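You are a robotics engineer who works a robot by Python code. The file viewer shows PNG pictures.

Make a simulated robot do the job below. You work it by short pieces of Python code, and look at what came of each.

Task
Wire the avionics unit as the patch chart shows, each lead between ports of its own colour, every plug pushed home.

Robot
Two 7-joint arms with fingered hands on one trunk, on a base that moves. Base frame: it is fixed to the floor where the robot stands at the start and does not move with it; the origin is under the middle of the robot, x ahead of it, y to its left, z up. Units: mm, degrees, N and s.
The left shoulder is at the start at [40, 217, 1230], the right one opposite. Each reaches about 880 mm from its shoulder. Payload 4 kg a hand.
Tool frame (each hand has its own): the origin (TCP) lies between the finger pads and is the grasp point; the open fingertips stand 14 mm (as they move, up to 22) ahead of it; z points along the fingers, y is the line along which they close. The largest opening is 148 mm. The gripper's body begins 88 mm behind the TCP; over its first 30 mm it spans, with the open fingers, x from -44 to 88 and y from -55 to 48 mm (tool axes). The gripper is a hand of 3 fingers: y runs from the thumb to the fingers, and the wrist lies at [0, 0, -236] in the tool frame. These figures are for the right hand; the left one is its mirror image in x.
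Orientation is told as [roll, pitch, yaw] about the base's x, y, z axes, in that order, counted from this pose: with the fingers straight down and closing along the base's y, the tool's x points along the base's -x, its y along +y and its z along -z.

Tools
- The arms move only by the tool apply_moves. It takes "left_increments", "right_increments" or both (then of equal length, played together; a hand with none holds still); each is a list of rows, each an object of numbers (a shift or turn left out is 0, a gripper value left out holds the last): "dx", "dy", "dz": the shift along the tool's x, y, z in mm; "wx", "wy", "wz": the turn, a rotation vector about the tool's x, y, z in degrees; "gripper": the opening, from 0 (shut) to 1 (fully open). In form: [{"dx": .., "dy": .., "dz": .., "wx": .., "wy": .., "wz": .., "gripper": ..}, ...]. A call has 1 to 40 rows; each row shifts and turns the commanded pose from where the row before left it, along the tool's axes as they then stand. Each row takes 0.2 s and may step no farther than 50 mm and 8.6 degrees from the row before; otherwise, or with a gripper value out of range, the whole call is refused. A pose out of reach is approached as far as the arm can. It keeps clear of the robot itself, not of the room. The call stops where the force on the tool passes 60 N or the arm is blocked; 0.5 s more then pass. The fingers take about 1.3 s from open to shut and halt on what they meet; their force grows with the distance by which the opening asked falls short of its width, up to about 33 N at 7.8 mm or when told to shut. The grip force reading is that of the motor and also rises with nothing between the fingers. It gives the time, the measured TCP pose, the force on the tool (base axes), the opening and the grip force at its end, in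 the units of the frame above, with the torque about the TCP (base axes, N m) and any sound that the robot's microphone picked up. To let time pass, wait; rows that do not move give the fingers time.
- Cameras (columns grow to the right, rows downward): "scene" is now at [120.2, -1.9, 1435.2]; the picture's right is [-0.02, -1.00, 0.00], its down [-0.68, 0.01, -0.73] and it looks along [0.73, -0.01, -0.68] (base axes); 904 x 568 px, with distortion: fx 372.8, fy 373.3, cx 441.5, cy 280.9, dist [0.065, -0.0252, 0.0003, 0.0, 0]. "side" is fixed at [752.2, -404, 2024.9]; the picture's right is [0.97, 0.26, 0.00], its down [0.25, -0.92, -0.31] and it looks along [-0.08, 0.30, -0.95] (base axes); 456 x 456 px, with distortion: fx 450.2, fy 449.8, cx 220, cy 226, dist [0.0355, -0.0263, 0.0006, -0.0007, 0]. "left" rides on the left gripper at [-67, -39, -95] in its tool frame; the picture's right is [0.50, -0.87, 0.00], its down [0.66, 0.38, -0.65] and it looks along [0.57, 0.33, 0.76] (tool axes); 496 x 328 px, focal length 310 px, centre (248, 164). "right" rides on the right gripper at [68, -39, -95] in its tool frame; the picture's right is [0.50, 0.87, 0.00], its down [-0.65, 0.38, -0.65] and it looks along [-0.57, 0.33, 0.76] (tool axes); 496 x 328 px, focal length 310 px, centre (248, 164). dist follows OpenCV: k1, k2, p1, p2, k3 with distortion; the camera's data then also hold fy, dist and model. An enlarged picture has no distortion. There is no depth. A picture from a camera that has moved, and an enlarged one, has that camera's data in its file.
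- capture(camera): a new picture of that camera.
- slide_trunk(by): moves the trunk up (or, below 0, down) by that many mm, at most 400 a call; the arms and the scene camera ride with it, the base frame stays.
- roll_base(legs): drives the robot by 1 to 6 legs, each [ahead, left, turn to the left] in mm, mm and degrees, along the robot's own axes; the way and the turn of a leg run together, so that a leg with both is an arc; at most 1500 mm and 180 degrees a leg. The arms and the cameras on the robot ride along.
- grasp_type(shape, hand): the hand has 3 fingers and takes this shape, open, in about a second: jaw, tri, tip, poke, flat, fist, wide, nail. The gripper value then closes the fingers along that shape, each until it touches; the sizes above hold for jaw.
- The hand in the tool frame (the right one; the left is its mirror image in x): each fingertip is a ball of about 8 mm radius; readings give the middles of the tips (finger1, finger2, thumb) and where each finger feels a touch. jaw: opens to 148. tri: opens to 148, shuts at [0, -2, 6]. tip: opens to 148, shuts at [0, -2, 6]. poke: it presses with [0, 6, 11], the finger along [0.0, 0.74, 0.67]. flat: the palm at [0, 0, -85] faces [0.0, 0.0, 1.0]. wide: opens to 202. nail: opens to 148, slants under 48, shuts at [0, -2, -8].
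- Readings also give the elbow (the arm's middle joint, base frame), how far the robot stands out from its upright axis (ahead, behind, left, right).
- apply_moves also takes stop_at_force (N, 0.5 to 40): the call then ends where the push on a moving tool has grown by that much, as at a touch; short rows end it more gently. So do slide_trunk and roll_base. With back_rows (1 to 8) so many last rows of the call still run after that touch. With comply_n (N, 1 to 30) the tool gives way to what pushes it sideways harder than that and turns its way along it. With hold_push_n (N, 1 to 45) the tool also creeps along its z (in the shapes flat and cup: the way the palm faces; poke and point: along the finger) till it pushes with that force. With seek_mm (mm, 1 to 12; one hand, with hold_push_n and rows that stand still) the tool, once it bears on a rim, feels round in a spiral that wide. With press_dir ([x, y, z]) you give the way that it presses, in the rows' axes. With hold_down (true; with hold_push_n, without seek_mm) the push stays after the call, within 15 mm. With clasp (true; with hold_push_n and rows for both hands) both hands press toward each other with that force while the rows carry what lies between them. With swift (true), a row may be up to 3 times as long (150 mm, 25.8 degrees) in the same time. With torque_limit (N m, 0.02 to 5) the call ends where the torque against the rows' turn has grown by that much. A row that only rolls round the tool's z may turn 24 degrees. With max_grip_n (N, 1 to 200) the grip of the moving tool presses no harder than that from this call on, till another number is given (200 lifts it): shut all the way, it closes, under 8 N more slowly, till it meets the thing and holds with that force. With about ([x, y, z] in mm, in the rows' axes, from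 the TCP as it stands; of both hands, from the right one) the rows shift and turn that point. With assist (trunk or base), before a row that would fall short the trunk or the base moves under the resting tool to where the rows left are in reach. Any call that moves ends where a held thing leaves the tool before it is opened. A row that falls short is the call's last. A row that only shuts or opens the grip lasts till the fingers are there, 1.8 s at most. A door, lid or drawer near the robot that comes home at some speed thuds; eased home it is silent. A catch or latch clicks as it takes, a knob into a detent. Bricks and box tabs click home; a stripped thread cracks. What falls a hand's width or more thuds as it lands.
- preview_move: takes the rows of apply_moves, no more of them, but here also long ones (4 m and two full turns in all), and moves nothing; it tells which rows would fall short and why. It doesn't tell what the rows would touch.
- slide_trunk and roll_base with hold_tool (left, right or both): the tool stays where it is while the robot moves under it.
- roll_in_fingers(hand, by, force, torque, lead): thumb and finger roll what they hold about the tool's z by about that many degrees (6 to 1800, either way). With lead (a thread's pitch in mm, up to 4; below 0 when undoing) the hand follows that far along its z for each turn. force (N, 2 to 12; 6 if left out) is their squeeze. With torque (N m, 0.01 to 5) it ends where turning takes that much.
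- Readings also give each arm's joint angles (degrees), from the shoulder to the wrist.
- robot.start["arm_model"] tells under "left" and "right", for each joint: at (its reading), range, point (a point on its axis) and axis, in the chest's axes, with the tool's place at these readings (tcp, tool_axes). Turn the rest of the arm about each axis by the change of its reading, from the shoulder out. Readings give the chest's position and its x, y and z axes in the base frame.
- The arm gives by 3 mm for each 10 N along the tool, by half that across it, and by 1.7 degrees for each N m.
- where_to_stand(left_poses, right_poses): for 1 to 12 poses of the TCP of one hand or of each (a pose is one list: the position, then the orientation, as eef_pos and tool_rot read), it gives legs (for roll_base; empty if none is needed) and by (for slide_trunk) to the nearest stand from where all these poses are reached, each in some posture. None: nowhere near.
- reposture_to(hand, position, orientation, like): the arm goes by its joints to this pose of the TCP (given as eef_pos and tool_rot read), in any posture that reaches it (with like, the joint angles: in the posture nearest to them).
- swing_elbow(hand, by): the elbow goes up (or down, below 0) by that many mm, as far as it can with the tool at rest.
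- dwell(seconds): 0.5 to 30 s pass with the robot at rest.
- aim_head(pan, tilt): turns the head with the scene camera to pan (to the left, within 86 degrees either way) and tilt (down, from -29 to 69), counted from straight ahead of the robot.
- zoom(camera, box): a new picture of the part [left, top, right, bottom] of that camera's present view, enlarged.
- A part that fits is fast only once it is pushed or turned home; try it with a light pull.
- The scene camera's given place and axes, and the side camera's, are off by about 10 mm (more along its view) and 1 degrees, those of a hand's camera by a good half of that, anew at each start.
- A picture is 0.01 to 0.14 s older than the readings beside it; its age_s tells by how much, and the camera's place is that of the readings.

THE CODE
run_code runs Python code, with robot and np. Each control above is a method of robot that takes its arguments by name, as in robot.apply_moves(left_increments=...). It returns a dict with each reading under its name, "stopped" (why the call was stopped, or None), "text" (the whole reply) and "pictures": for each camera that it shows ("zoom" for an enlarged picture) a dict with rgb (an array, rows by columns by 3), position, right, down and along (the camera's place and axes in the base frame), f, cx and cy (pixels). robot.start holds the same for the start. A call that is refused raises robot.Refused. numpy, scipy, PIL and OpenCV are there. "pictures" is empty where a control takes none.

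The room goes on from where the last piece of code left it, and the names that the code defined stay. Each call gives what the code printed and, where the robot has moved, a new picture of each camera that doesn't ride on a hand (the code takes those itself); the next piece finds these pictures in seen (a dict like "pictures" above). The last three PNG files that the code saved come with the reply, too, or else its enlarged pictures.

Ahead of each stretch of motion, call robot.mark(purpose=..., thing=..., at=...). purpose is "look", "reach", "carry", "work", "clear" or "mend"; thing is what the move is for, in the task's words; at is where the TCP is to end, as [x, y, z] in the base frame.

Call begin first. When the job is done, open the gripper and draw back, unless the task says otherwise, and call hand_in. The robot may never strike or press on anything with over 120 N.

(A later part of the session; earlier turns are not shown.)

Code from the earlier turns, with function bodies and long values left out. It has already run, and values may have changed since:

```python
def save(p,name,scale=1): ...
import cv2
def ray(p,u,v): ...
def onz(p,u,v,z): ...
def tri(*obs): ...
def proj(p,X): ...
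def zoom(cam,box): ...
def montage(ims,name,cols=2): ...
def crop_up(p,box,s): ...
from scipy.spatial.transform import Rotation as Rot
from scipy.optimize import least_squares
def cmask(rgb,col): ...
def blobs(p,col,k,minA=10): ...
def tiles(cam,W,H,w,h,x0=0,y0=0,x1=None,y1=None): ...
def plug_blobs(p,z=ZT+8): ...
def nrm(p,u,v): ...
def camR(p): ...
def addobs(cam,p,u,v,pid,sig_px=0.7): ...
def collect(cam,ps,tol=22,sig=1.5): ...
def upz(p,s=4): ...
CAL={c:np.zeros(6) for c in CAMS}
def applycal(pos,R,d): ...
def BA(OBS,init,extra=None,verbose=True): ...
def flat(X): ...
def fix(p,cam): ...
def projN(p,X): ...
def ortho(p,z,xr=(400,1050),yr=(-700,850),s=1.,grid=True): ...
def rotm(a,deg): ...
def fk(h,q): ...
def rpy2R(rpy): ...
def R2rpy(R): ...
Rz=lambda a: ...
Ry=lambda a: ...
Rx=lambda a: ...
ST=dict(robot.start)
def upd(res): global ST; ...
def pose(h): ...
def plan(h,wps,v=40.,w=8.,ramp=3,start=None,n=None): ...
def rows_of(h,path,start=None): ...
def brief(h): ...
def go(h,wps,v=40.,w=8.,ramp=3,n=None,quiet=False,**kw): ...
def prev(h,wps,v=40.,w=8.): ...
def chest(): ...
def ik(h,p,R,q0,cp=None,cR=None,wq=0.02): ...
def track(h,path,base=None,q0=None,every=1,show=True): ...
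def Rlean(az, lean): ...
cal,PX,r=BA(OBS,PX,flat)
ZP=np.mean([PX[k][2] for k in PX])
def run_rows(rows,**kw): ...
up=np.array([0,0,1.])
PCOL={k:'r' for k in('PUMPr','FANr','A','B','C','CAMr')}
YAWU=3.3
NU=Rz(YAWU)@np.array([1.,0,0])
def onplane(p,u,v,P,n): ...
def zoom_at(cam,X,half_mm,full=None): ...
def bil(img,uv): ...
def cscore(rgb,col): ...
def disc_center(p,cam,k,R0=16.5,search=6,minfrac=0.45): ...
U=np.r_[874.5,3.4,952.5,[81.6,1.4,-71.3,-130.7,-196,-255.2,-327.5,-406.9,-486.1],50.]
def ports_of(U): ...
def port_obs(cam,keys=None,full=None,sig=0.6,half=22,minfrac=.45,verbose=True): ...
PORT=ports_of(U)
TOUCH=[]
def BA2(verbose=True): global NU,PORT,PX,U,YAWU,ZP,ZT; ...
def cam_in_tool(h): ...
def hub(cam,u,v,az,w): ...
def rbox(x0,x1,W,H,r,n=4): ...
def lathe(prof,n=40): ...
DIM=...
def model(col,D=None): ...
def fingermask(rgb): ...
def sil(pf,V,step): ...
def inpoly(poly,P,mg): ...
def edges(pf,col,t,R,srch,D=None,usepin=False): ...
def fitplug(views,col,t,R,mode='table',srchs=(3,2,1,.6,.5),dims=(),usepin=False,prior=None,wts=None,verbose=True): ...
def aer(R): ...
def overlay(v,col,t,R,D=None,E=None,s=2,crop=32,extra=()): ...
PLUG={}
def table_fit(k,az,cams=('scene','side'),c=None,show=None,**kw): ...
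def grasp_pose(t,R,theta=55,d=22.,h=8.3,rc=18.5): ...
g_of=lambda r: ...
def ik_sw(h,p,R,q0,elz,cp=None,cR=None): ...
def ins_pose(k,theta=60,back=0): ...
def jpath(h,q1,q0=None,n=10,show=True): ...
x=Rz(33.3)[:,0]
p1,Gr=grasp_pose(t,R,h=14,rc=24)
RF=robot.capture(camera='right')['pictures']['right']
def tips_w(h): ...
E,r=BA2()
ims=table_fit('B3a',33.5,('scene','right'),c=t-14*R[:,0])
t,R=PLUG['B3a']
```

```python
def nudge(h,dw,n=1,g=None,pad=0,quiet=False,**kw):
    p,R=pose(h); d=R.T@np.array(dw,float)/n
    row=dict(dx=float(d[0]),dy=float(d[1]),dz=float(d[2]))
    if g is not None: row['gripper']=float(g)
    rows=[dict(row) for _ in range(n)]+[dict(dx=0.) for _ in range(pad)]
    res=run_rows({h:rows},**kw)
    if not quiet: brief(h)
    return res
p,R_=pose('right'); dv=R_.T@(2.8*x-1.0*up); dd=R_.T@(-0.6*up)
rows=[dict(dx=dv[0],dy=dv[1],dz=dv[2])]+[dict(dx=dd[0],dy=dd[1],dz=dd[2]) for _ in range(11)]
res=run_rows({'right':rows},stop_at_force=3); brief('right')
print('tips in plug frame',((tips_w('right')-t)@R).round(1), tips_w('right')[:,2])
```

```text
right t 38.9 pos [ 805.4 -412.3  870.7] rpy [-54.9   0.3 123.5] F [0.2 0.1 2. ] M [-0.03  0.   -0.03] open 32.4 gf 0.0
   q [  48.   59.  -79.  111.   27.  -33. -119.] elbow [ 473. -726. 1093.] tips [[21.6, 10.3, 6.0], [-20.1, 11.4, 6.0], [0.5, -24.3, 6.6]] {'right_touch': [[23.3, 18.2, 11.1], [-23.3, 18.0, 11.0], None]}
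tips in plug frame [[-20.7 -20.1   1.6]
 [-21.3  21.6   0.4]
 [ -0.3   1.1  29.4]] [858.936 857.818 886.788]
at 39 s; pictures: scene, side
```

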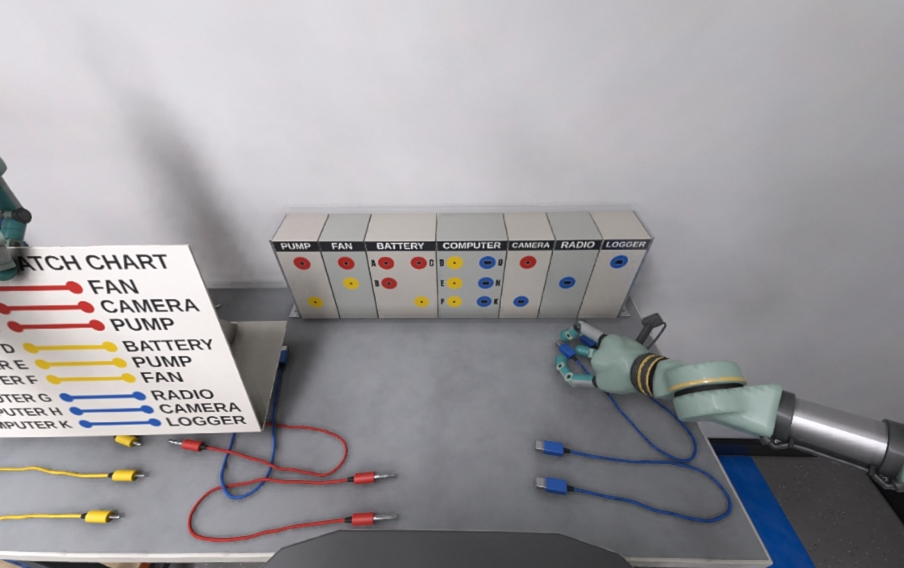

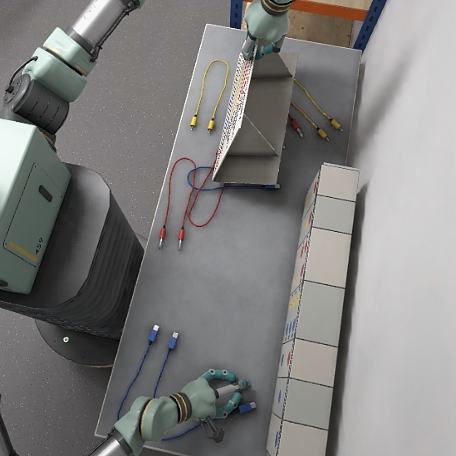

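```python
TOUCH.append(lambda Uv,zp:(zp-1.6-7-849.7)/0.5)
robot.mark(purpose='reach',thing='blue lead (COMPUTER K - LOGGER), first plug',at=[803,-413,869])
p,R_=pose('right'); dv=R_.T@(-2.0*x-1.3*up-0.5*R[:,1])
res=run_rows({'right':[dict(dx=dv[0],dy=dv[1],dz=dv[2]),dict(gripper=g_of(13)),dict(dx=0.),dict(dx=0.)]},max_grip_n=22); brief('right')
E,r=BA2(verbose=False); print(U.round(2),CAL['right'].round(2))
def hand_views(h,c,cams=None,half=26):
    return [fix(zoom_at(cam,c,half),cam) for cam in (cams or (h,'scene'))]
def hand_fit(h,col,t,R,cams=None,name='a.png',usepin=False,srchs=(4,3,2,1,.6,.5),**kw):
    vs=hand_views(h,t-6*R[:,0],cams)
    t,R,D,Es=fitplug(vs,col,t,R,mode='free',usepin=usepin,srchs=srchs,**kw)
    if Es and name: montage([overlay(v,col,t,R,D,E[0],s=2) for v,E in zip(vs,Es)],name,3)
    p,Rt=pose(h); HELD[h]=(col,Rt.T@(t-p),Rt.T@R)
    print('tips in plug frame',((tips_w(h)-t)@R).round(1).tolist(),'theta',round(90-np.degrees(np.arccos(HELD[h][2][2,0])),1))
    return t,R
HELD={}
t,R=hand_fit('right','b',t,R)
```

```text
right t 40.4 pos [ 803.5 -415.4  870.1] rpy [-54.8   0.3 123.5] F [-0.3  0.2  0.7] M [ 0.   -0.02  0.01] open 18.3 gf 22.2
   q [  48.   60.  -79.  111.   27.  -33. -119.] elbow [ 470. -728. 1096.] tips [[11.8, 3.1, 3.1], [-11.8, 3.5, 2.7], [0.0, -7.4, 0.9]] {'right_touch': [[6.8, 2.9, 3.3], [-8.7, 2.1, 2.9], [-0.4, -3.4, 4.0]]}
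[ 872.83    3.67  950.17   82.56    2.59  -70.13 -129.6  -195.05 -254.52 -327.26 -407.21 -487.18   50.  ] [-2.01 -2.64  1.74  0.62  0.07  0.15]
fit t [ 822.52 -402.31  860.93] az/el/roll [30.71 -2.43 -3.14] n [(55, 10), (79, 21)] rms 0.46 sd [0.06 0.11 0.15 0.91 0.84 0.79] {}
tips in plug frame [[-21.9, -13.5, 3.2], [-23.6, 10.0, 4.2], [-18.7, -2.0, 13.8]] theta 57.1
at 40 s; pictures: scene, side, a.png
```

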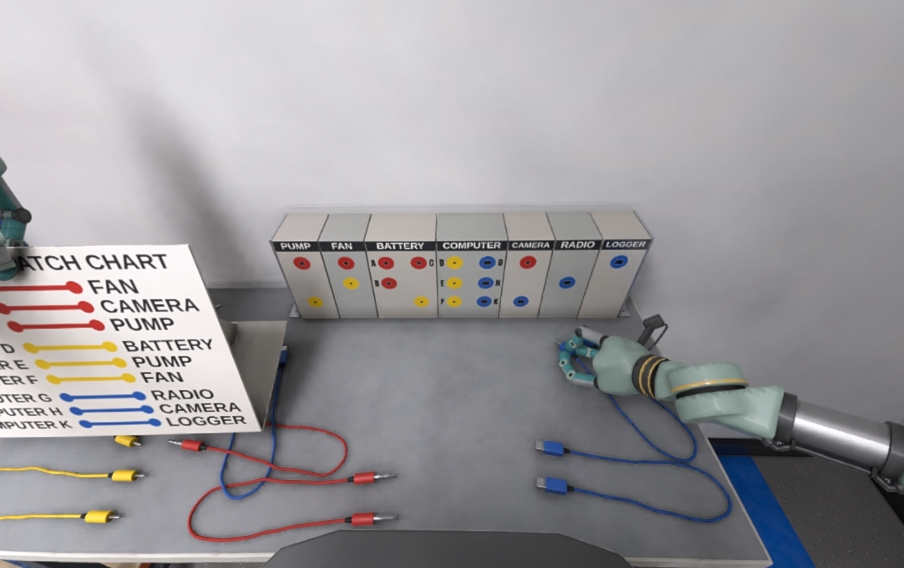

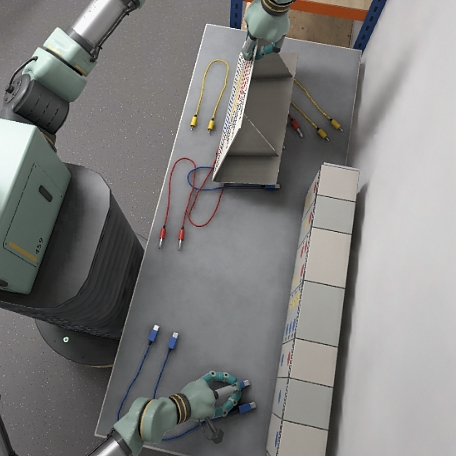

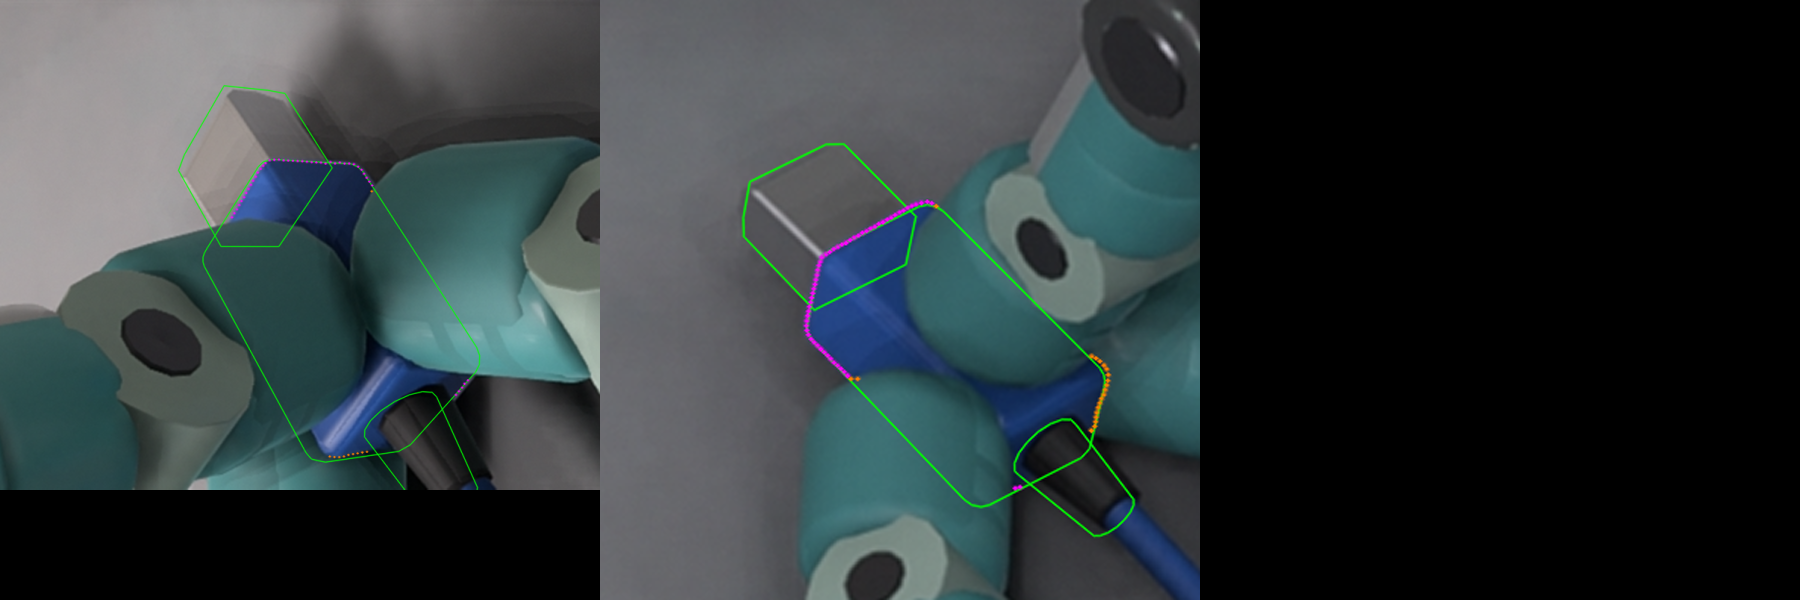

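```python
def port_pose(h,k,gap,off=(0,0)):
    col,th,Rh=HELD[h]; Rp=Rz(YAWU)
    if col!='b':
        # round plugs: choose the roll that keeps the tool's x level
        a=Rh[:,0]; yv=np.array([-1.,0,0]); yv=yv-a*(a@yv); yv/=np.linalg.norm(yv); Rh=np.c_[a,yv,np.cross(a,yv)]
    Rt=Rp@Rh.T
    return PORT[k]-NU*(DIM[col]['PL']+gap)+Rp@np.array([0,off[0],off[1]])-Rt@th,Rt
HELD['right']=('b',HELD['right'][1],pose('right')[1].T@Rz(33.)@Ry(1.5))
p,R_=pose('right'); pk,Rk=port_pose('right','K',25)
robot.mark(purpose='carry',thing='blue lead plug to COMPUTER K',at=port_pose('right','K',-13)[0].round().tolist())
wps=[(p+30*up-4*x,R_,None),(pk-8*NU+[0,-50,8],Rz(8)@Rk,None),(pk,Rk,None)]
prev('right',wps)
res=go('right',wps,v=25,w=6,ramp=4)
def plug_now(h):
    col,th,Rh=HELD[h]; p,R=pose(h); return p+R@th,R@Rh
t,R=plug_now('right')
RF=robot.capture(camera='right')['pictures']['right']; save(RF,'b.png',2)
port_obs('right',full=RF,minfrac=.5)
t,R=hand_fit('right','b',t,R,cams=('right','scene','side'))
```

```text
8 rows: every row is in reach
right fingertips at the last pose, as now bent (base frame): [[830.0, -271.0, 904.0], [828.0, -246.0, 903.0], [833.0, -259.0, 913.0]]
right t 44.2 pos [ 828.2 -258.4  907.2] rpy [-56.1   0.3  94.1] F [-0.2  0.4  0.4] M [-0.01  0.01  0.01] open 17.1 gf 21.7
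   q [  45.   23.  -69.  111.   30. -103.  -77.] elbow [ 553. -540.  994.] tips [[11.8, 3.1, 3.1], [-13.9, 4.3, 3.8], [-0.2, -6.9, 0.0]] {'right_touch': [[7.8, 3.0, 4.5], [-8.4, 4.0, 3.6], [0.5, -1.5, 4.4]]}
right [('E', [0.0, -0.6, 0.8], 0.69), ('H', [0.0, -0.1, 0.7], 1.0), ('K', [0.0, -0.0, 1.1], 1.0)]
fit t [ 850.5  -256.58  901.2 ] az/el/roll [ 5.5   0.13 -2.1 ] n [(52, 12), (0, 0), (55, 1)] rms 0.33 sd [0.14 0.17 0.31 0.95 1.46 1.02] {}
tips in plug frame [[-21.8, -11.6, 1.4], [-21.3, 14.2, 0.8], [-18.5, 0.0, 11.8]] theta 55.9
at 44 s; pictures: scene, side, b.png, a.png
```

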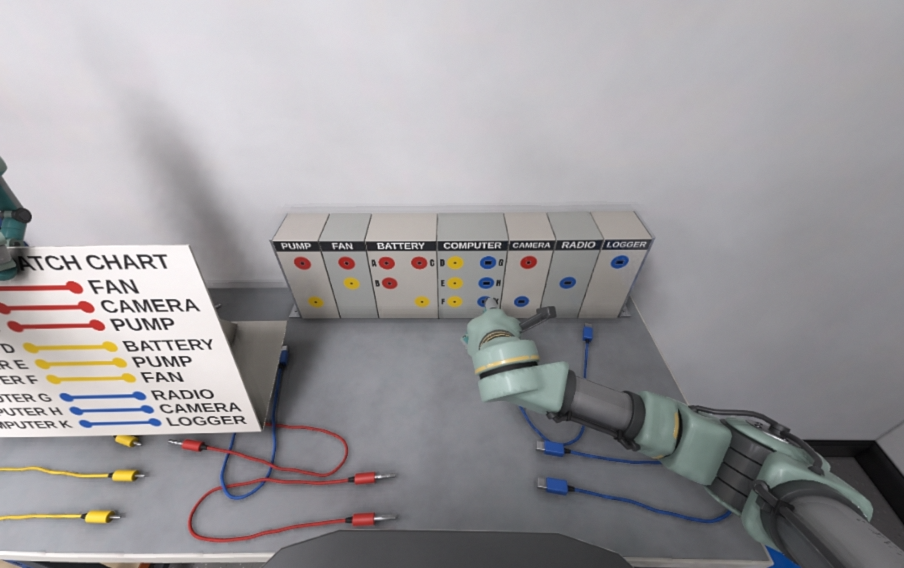

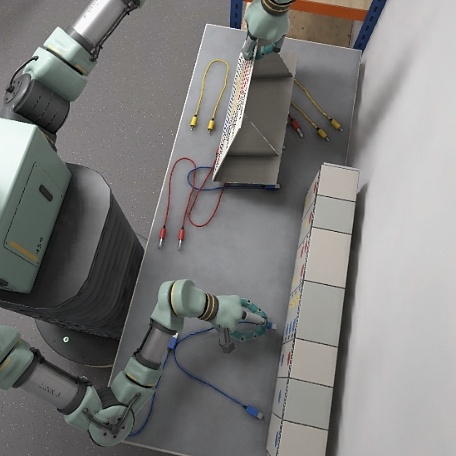

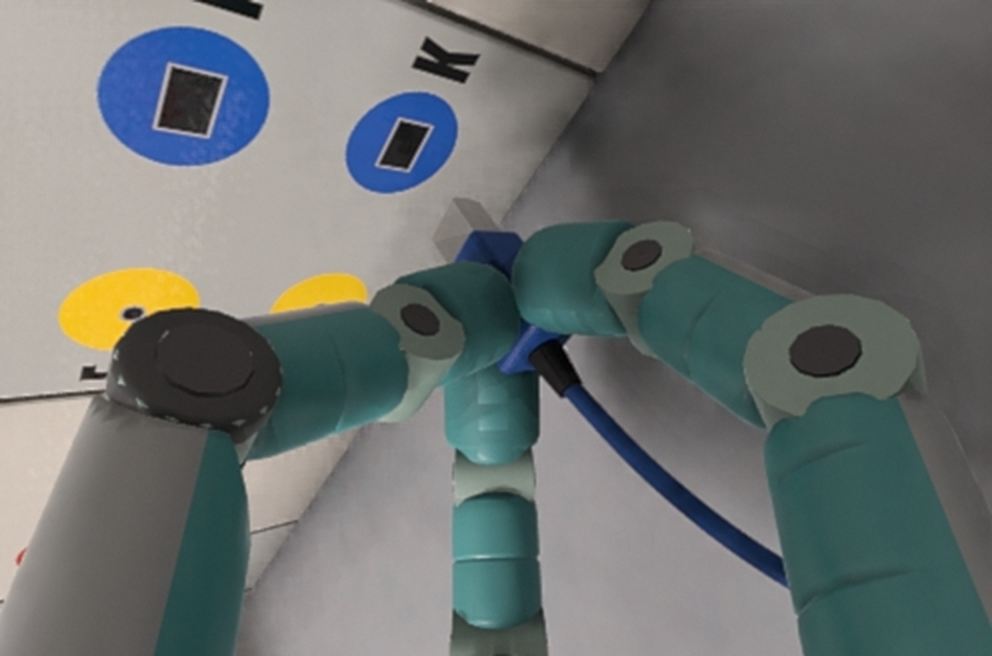

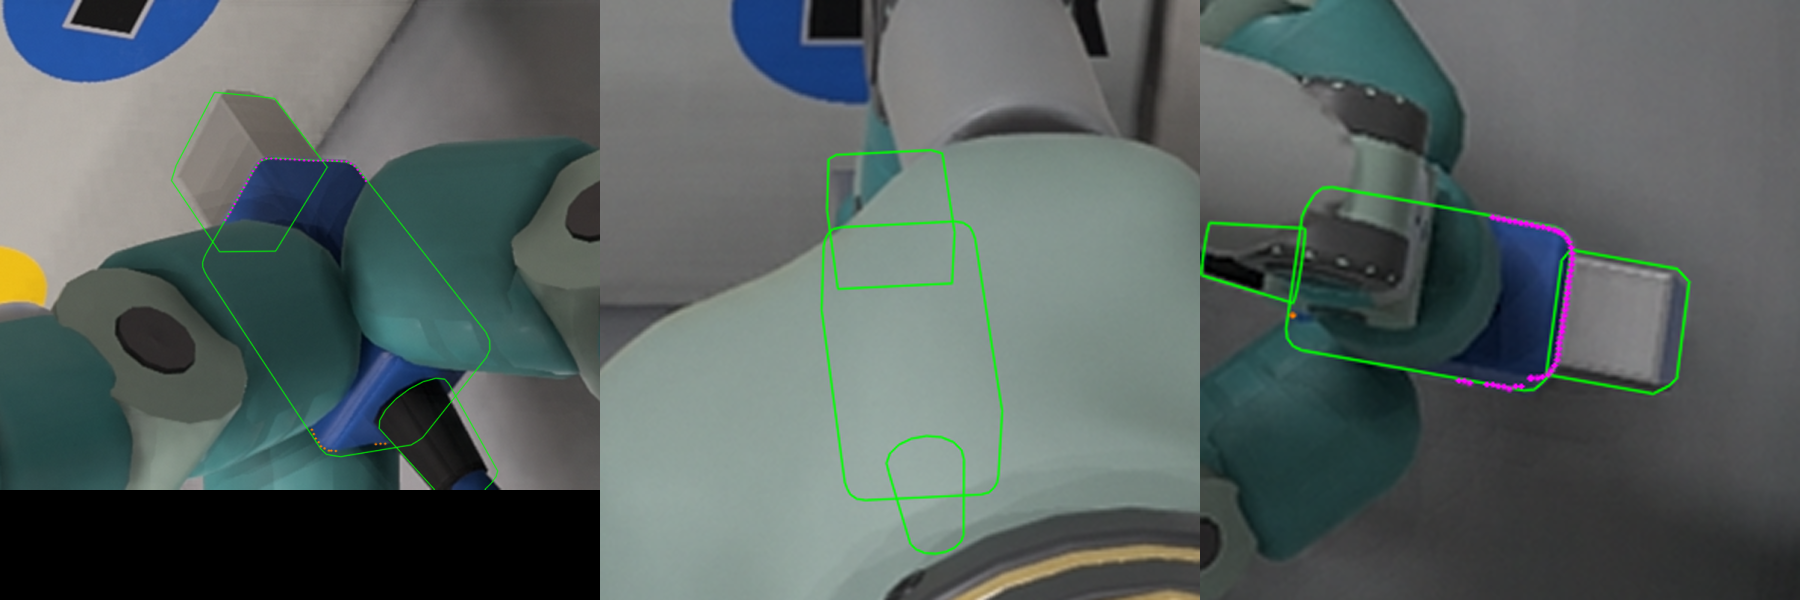

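```python
for c in 'bry': DIM[c].update(R1=4.,R2=2.8,RL=10.)
DIM['b'].update(C=1.5,CK=1.0,PR=0.7,PW=12.,PH=7.6); DIM['r'].update(C=2.,CK=1.5); DIM['y'].update(C=1.5,CK=.9)
def rrect(x,W,H,r,n=4):
    a=np.linspace(0,np.pi/2,n); return np.array([[x,sy*(W/2-r+r*np.cos(t)),sz*(H/2-r+r*np.sin(t))] for sy in(-1,1) for sz in(-1,1) for t in a])
_mc={}
def model(col,D=None):
    D=D or DIM[col]; key=(col,)+tuple(sorted(D.items()))
    if key in _mc: return _mc[key]
    if len(_mc)>300:_mc.clear()
    L=D['L']
    if col=='b':
        body=rbox(-L,0,D['W'],D['H'],D['r'])
        pin=np.vstack([rrect(0,D['PW'],D['PH'],D['PR']),rrect(D['PL']-D['C'],D['PW'],D['PH'],D['PR']),rrect(D['PL'],D['PW']-2*D['CK'],D['PH']-2*D['CK'],D['PR']*.5)])
    else:
        R=D['W']/2;r=D['r']; body=lathe([(-L,R-r),(-L+.3*r,R-.3*r),(-L+r,R),(-r,R),(-.3*r,R-.3*r),(0,R-r)])
        pr=D['PW']/2; pin=lathe([(0,pr),(D['PL']-D['C'],pr),(D['PL'],pr-D['CK'])],24)
    _mc[key]=(body,pin,lathe([(-L,D['R1']),(-L-D['RL'],D['R2'])],20),lathe([(-L-D['RL'],2.1),(-L-D['RL']-6,2.6)],8)); return _mc[key]
def edges(pf,col,t,R,srch,D=None,usepin=False):
    parts=[t+V@R.T for V in model(col,D)]; pxmm=pf['f']/((t-pf['position'])@pf['along'])
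    img=np.asarray(pf['rgb'],np.float32)
    if 'sc' not in pf:
        pf['sc']=cscore(img,col); pf['g']=cv2.GaussianBlur(img,(0,0),0.8); pf['fm']=(fingermask(pf['g'])&(pf['g'][...,1]>22)).astype(np.float32)
    step=max(1.5,.45*pxmm); S=[sil(pf,V,step) for V in parts]; cx=(R.T@(pf['position']-t))[0]; out=[]
    for pi_ in ([0,2,1] if usepin else [0,2]):
        a,b,tt,n,_=S[pi_]; uv=projN(pf,parts[pi_]); P=uv[a]*(1-tt[:,None])+uv[b]*tt[:,None]
        ok=np.ones(len(P),bool)
        if pi_==0:
            ok&=~inpoly(S[2][4],P,.6*pxmm)&~inpoly(S[3][4],P,1.2*pxmm)
            if cx>0: ok&=~inpoly(S[1][4],P,.8*pxmm)
        elif pi_==1: ok&=~inpoly(S[0][4],P,.8*pxmm)
        else:
            ok&=~inpoly(S[3][4],P,.5*pxmm)
            if cx>-28: ok&=~inpoly(S[0][4],P,.5*pxmm)
        w=max(srch*pxmm,2.5) if pi_!=1 else max(min(srch,.9)*pxmm,2.)
        m=max(2.,.3*pxmm); s=np.arange(-w-m,w+m+.01,.25); k=int(m/.25); Q=P[:,None]+s[None,:,None]*n[:,None]
        sc=bil(pf['sc'],Q); fm=bil(pf['fm'],Q); c=bil(img,Q); cg=bil(pf['g'],Q)
        for i in np.where(ok)[0]:
            if np.isnan(sc[i]).any(): continue
            if pi_!=1:
                if pi_==0: ins=(sc[i]>0.26)&(fm[i]<.5)
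                else:
                    mx=cg[i].max(1); ins=(mx<62)&(mx-cg[i].min(1)<0.3*mx+3)
                j=np.where(ins[:-1]&~ins[1:])[0]; j=j[(j>=k)&(j<len(s)-k-1)]
                if len(j)==0: continue
                j=j[np.argmin(np.abs(s[j]))]
                if not ins[j-k:j].all() or ins[j+2:j+k+1].any(): continue
                ci,co=c[i,j-k],c[i,j+k]; dd=ci-co
                if dd@dd<(150 if pi_==0 else 500): continue
                ww=(c[i,j-k:j+k+1]-co)@dd/(dd@dd); e=s[j-k]+.25*(np.clip(ww,0,1).sum()-.5)
                fing=fm[i,j:j+k+1].max()>.5 or co.mean()<22
                out.append((pi_,a[i],b[i],tt[i],n[i],P[i]+e*n[i],fing))
            else:
                if fm[i].max()>.5: continue
                g=np.linalg.norm(cg[i,6:]-cg[i,:-6],axis=1); ss=s[3:-3]; g=g*(np.abs(ss)<=w); j=np.argmax(np.minimum(g,14)*np.exp(-.5*(ss/(w*.9))**2))
                while 0<j<len(g)-1 and max(g[j-1],g[j+1])>g[j]: j=j-1 if g[j-1]>g[j+1] else j+1
                if g[j]<6 or abs(ss[j])>w-.3: continue
                out.append((pi_,a[i],b[i],tt[i],n[i],P[i]+ss[j]*n[i],False))
    return out,pxmm
def fitplug(views,col,t,R,mode='table',srchs=(3,2,1,.6,.5),dims=(),usepin=False,prior=None,wts=None,verbose=True,extra=None):
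    t=np.array(t,float); t0,R0=t.copy(),R.copy(); x=np.zeros(6+len(dims))
    sp=prior if prior is not None else ([20,20,3,.01,.01,30] if mode=='table' else [5,5,5,(8 if col=='b' else .01),15,15])
    sp=np.r_[sp,[1.5]*len(dims)]; cen=np.array([-14.,0,0])
    def un(x):
        Rn=R0@Rot.from_rotvec(np.radians(x[3:6])).as_matrix(); Dn=dict(DIM[col])
        for i,k in enumerate(dims): Dn[k]+=x[6+i]
        return t0+R0@(x[:3]+cen)-Rn@cen,Rn,Dn
    for v in views: v.pop('sc',None)
    for it,sr in enumerate(srchs):
        t,R,D=un(x); Es=[edges(v,col,t,R,sr,D,usepin and sr<=1) for v in views]
        A=[[np.array([e[j] for e in E]) for j in range(7)] if E else None for E,_ in Es]
        def f(x):
            t,R,D=un(x); M=model(col,D); off=np.array([0,len(M[0]),len(M[0])+len(M[1])]); V=t+np.vstack(M[:3])@R.T; rs=[]
            for vi,(v,a,(E,pm)) in enumerate(zip(views,A,Es)):
                if a is None: continue
                uv=projN(v,V); o=off[a[0]]; P=uv[a[1]+o]*(1-a[3][:,None])+uv[a[2]+o]*a[3][:,None]
                r=((P-a[5])*a[4]).sum(1); sg=max(.6,.08*pm)*(2+3*(sr>1.5)); r=r/sg
                wf=np.where(a[6],np.where(r>0,0.02 if sr>1 else .3,.6),1.)*np.array([1,.7,.7])[a[0]]*(wts[vi] if wts else 1)
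                rs.append(wf*np.sign(r)*np.sqrt(np.log1p(r*r*2)/2))
            return np.concatenate(rs+[x/sp]+([extra(t,R)] if extra else []))
        if sum(len(E) for E,_ in Es)<=8: print('no edges'); return t,R,D,None
        s=least_squares(f,x,method='lm',x_scale=np.minimum(sp,1),max_nfev=400); x=s.x
    t,R,D=un(x); sd=np.sqrt(np.diag(np.linalg.inv(s.jac.T@s.jac)))
    if verbose: print('fit t',t.round(2),'az/el/roll',aer(R).round(2),'n',[tuple(sum(1 for e in E if e[0]==j) for j in range(3)) for E,_ in Es],'rms',np.sqrt((s.fun**2).mean()).round(2),'sd',sd[:6].round(2),{k:round(float(D[k]),2) for k in dims})
    return t,R,D,Es
tK,RK=t,R
d_=fix(robot.capture(camera='side')['pictures']['side'],'side')
cB=onz(d_,254,412,856.7); print(cB)
ims=table_fit('B3b',-10,('scene','side'),c=cB,srchs=(4,3,2,1,.8,.6,.5),usepin=True,dims=('PL','PW','PH','R1','R2','RL'))
ims+=table_fit('B2a',88,('scene','side'),c=np.r_[PX['B2a'][:2],856.7],srchs=(4,3,2,1,.8,.6,.5),usepin=True,dims=('PL','PW','PH','R1','R2','RL'))
montage(ims,'a.png',2)
vs=hand_views('right',tK-6*RK[:,0],('right','side'))
save(vs[0],'b.png',3)
```

```text
[ 861.003 -456.558  856.7  ]
fit t [ 869.31 -458.83  856.48] az/el/roll [-13.57   0.    -0.  ] n [(163, 47, 41), (130, 59, 29)] rms 0.27 sd [0.08 0.04 0.12 0.01 0.01 0.15] {'PL': 12.82, 'PW': 11.71, 'PH': 7.06, 'R1': 3.66, 'R2': 2.68, 'RL': 9.99}
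fit t [ 577.38 -339.82  853.51] az/el/roll [85.27  0.   -0.  ] n [(155, 72, 17), (0, 9, 0)] rms 0.18 sd [0.13 0.19 0.5  0.01 0.01 0.13] {'PL': 12.59, 'PW': 12.66, 'PH': 7.11, 'R1': 4.11, 'R2': 2.84, 'RL': 9.94}
at 44 s; pictures: a.png, b.png
```

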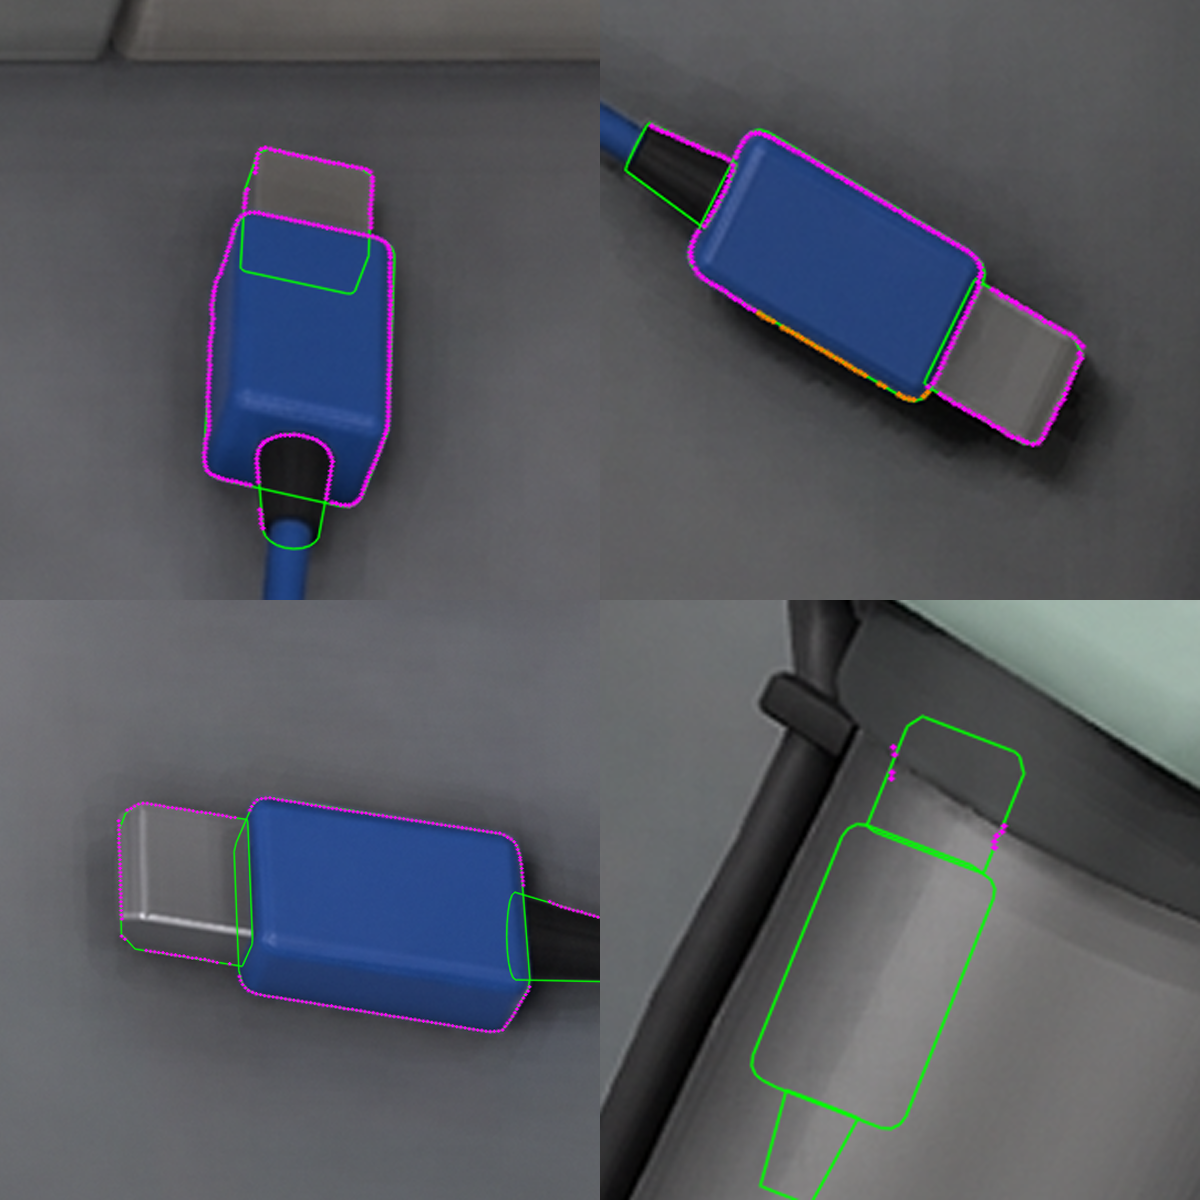

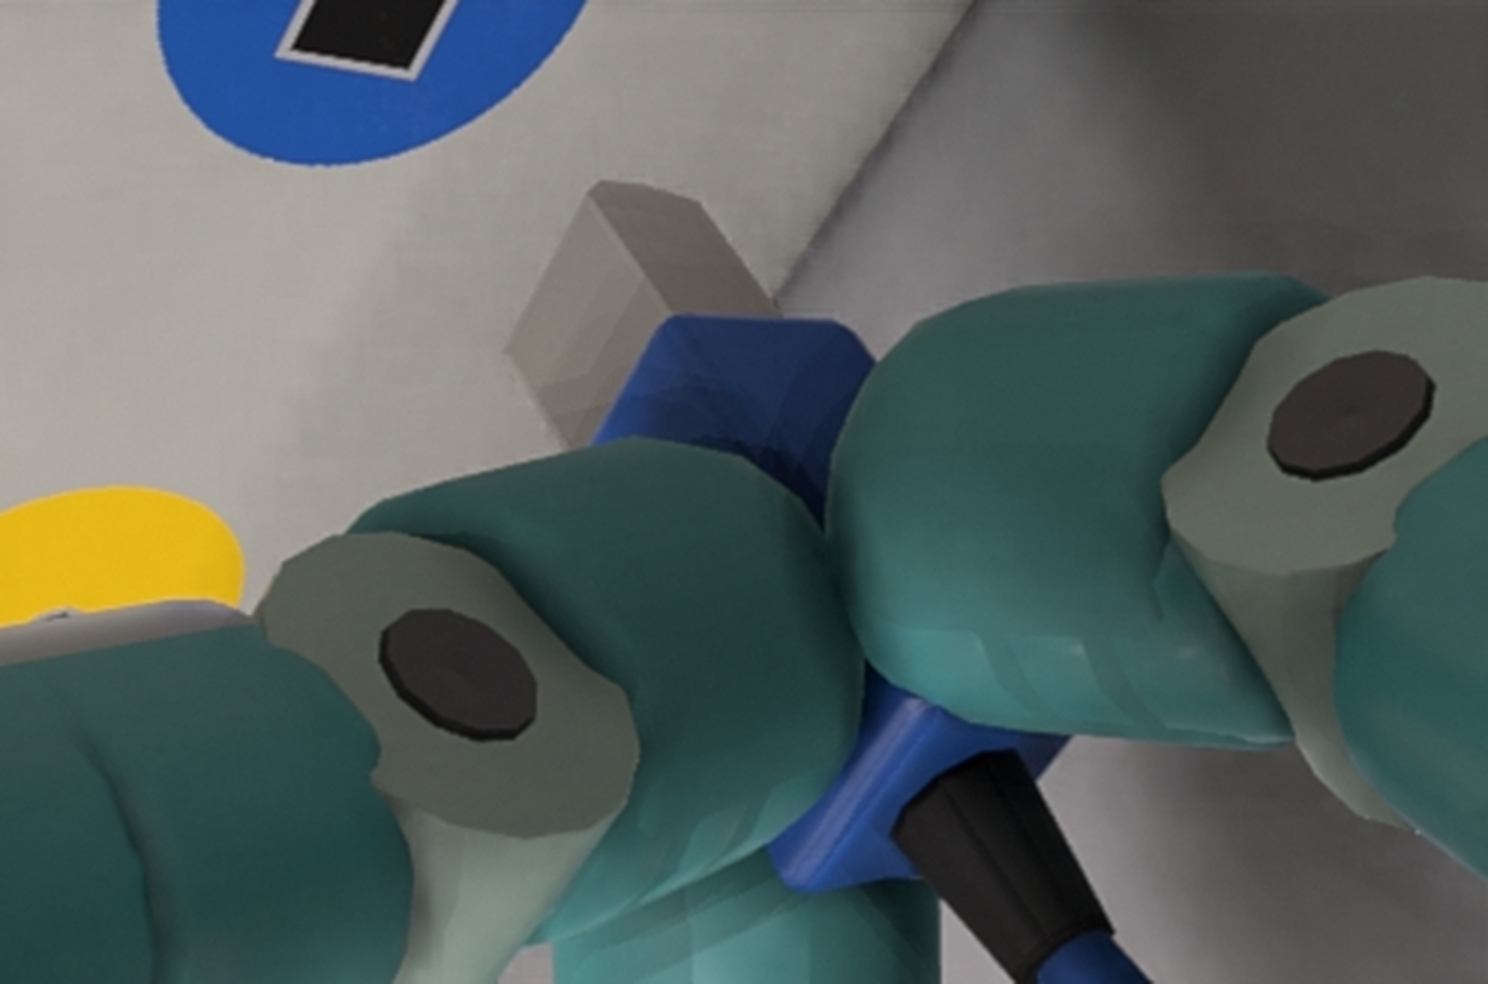

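```python
for c in 'bry': DIM[c].update(R1=3.85,R2=2.7)
DIM['b'].update(PW=12.,PH=7.,PL=13.,C=2.,CK=.8,PR=.5)
E,r=BA2(verbose=False); print(U.round(2),CAL['right'].round(2),CAL['side'].round(2),E[-1].round(2))
t,R=hand_fit('right','b',tK,RK,cams=('right',),usepin=True,srchs=(2,1.5,1,1,.8,.6,.5),name=None)
t,R=hand_fit('right','b',tK,RK,cams=('right','side'),usepin=True,srchs=(2,1.5,1,1,.8,.6,.5))
def offset(k,t,R,col):
    Rp=Rz(YAWU); tip=t+R[:,0]*DIM[col]['PL']; o=Rp.T@(tip-PORT[k]); a=aer(Rp.T@R)
    print(k,'tip (gap,left,up)',(o*[-1,1,1]).round(2),'yaw/pitch/roll',a.round(1)); return o,a
offset('K',t,R,'b')
```

```text
[ 873.04    3.66  950.45   82.75    2.74  -70.01 -129.52 -195.01 -254.49 -327.29 -407.27 -487.28   50.  ] [-1.94 -2.55  1.34  0.63  0.09  0.14] [ 1.95  0.48  8.43  0.45  0.21 -0.64] [ 0.33  0.06 -0.06 -0.01  0.07 -0.01]
fit t [ 851.82 -255.46  899.28] az/el/roll [ 4.87 -0.9  -3.59] n [(72, 62, 50)] rms 0.37 sd [0.21 0.2  0.28 0.73 0.35 0.32] {}
tips in plug frame [[-23.1, -12.9, 2.5], [-22.9, 12.8, 2.6], [-20.1, -1.6, 13.3]] theta 57.0
fit t [ 850.63 -256.62  900.66] az/el/roll [ 4.97 -1.56 -2.77] n [(67, 62, 58), (61, 41, 13)] rms 0.37 sd [0.08 0.08 0.12 0.74 0.21 0.18] {}
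tips in plug frame [[-21.9, -11.7, 1.1], [-21.5, 14.0, 0.9], [-19.0, -0.2, 11.8]] theta 57.6
K tip (gap,left,up) [25.77  0.12 -0.14] yaw/pitch/roll [ 1.3 -1.6 -2.8]
at 44 s; pictures: a.png
```

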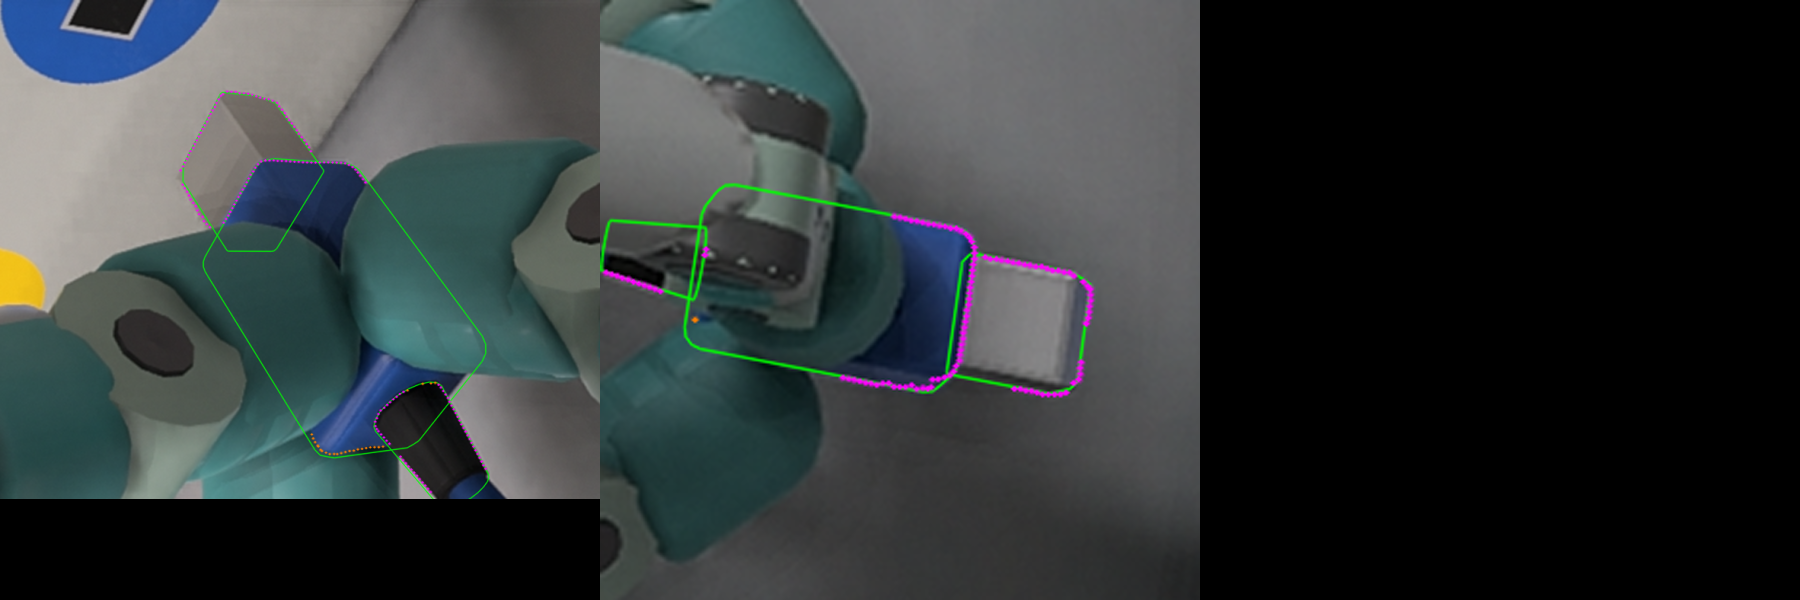

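```python
pk,Rk=port_pose('right','K',3)
res=go('right',[(pk,Rk,None)],v=8,w=3,ramp=2)
def local_fix(cam,keys,full=None):
    """calibrated picture maker, corrected so that the visible ports fall where the model has them"""
    full=full or robot.capture(camera=cam)['pictures'][cam]; pf=fix(full,cam); H,W=full['rgb'].shape[:2]; obs=[]
    for k in keys:
        if (PORT[k]-pf['position'])@pf['along']<30: continue
        uv=projN(pf,PORT[k])
        if not(0<uv[0]<W and 0<uv[1]<H): continue
        z=zoom_at(cam,PORT[k],20,full); o=disc_center(z,cam,k,R0=15,search=4,minfrac=.3)
        if o is not None: obs.append((k,nrm(z,*o[0]),o[2],z['f']))
    pos,R=pf['position'],np.c_[pf['right'],pf['down'],pf['along']]; d=np.zeros(6)
    if obs:
        sg=np.array([.5,.5,.5,.08,.08,.08])
        def f(d):
            p2,R2=applycal(pos,R,d); r=[]
            for k,xy,fr,ff in obs:
                v=R2.T@(PORT[k]-p2); r+=list((v[:2]/v[2]-xy)/max(.5/ff,.06/v[2])*fr**2)
            return np.r_[r,d/sg]
        d=least_squares(f,d,loss='soft_l1').x
    def mk(p):
        q=fix(p,cam); p2,R2=applycal(q['position'],np.c_[q['right'],q['down'],q['along']],d); q['position']=p2; q['right'],q['down'],q['along']=R2.T; return q
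    return mk,full,[(o[0],round(float(o[2]),2)) for o in obs],d
def socket_outline(k):
    Rp=Rz(YAWU)
    if PCOL[k]=='b': V=np.array([[0,-6.5,-4],[0,6.5,-4],[0,6.5,4],[0,-6.5,4.]])
    else: V=lathe([(0,DIM[PCOL[k]]['PW']/2+.4)],24)
    return [PORT[k]+V@Rp.T,PORT[k]+lathe([(0,15)],60)@Rp.T]
def at_port(h,k,cams=None,srchs=(3,2,1,1,.8,.6,.5),name='a.png',init=None,wts=None,**kw):
    col=HELD[h][0]; t,R=init or plug_now(h); near=sorted(PORT,key=lambda j:np.linalg.norm(PORT[j]-PORT[k]))[:6]; vs=[]
    for cam in cams or (h,'side'):
        mk,full,ob,d=local_fix(cam,near); print(cam,ob,d.round(2))
        vs.append(mk(zoom_at(cam,t-4*R[:,0],28,full)))
    t,R,D,Es=fitplug(vs,col,t,R,mode='free',usepin=True,srchs=srchs,wts=wts,**kw)
    if Es and name: montage([overlay(v,col,t,R,D,E[0],s=2,extra=socket_outline(k),crop=36) for v,E in zip(vs,Es)],name,3)
    p,Rt=pose(h); HELD[h]=(col,Rt.T@(t-p),Rt.T@R)
    print('tips in plug frame',((tips_w(h)-t)@R).round(1).tolist(),'theta',round(90-np.degrees(np.arccos(HELD[h][2][2,0])),1))
    offset(k,t,R,col); return t,R,vs
t,R,vs=at_port('right','K')
save(vs[0],'b.png',2); save(vs[1],'c.png',2)
```

```text
right t 45.8 pos [ 850.5 -257.7  907.4] rpy [-57.9  -2.5  92.9] F [-0.4  0.7 -0.3] M [ 0.   -0.01 -0.01] open 17.0 gf 21.6
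   q [ 46.  23. -69. 107.  26. -97. -77.] elbow [ 558. -537. 1002.] tips [[11.8, 3.1, 3.1], [-13.9, 4.3, 3.8], [0.2, -5.9, 1.5]] {'right_touch': [[6.7, 4.2, 3.5], [-7.7, 4.5, 4.4], [0.2, -0.3, 3.5]]}
right [('K', 0.79), ('H', 1.0)] [-1.09  0.44  0.18 -0.02 -0.03 -0.01]
side [('K', 0.35), ('H', 0.38), ('F', 0.53), ('CAMb', 0.61), ('E', 0.71), ('G', 0.74)] [-0.01 -0.    0.    0.01 -0.    0.01]
fit t [ 873.65 -255.09  900.31] az/el/roll [3.41 0.26 0.24] n [(66, 62, 57), (46, 51, 0)] rms 0.35 sd [0.09 0.09 0.13 0.75 0.27 0.24] {}
tips in plug frame [[-22.4, -12.8, 2.5], [-22.2, 12.9, 2.1], [-18.8, -1.6, 11.4]] theta 57.7
K tip (gap,left,up) [ 2.69 -0.18 -0.08] yaw/pitch/roll [-0.3  0.3  0.2]
at 46 s; pictures: scene, side, a.png, b.png, c.png
```

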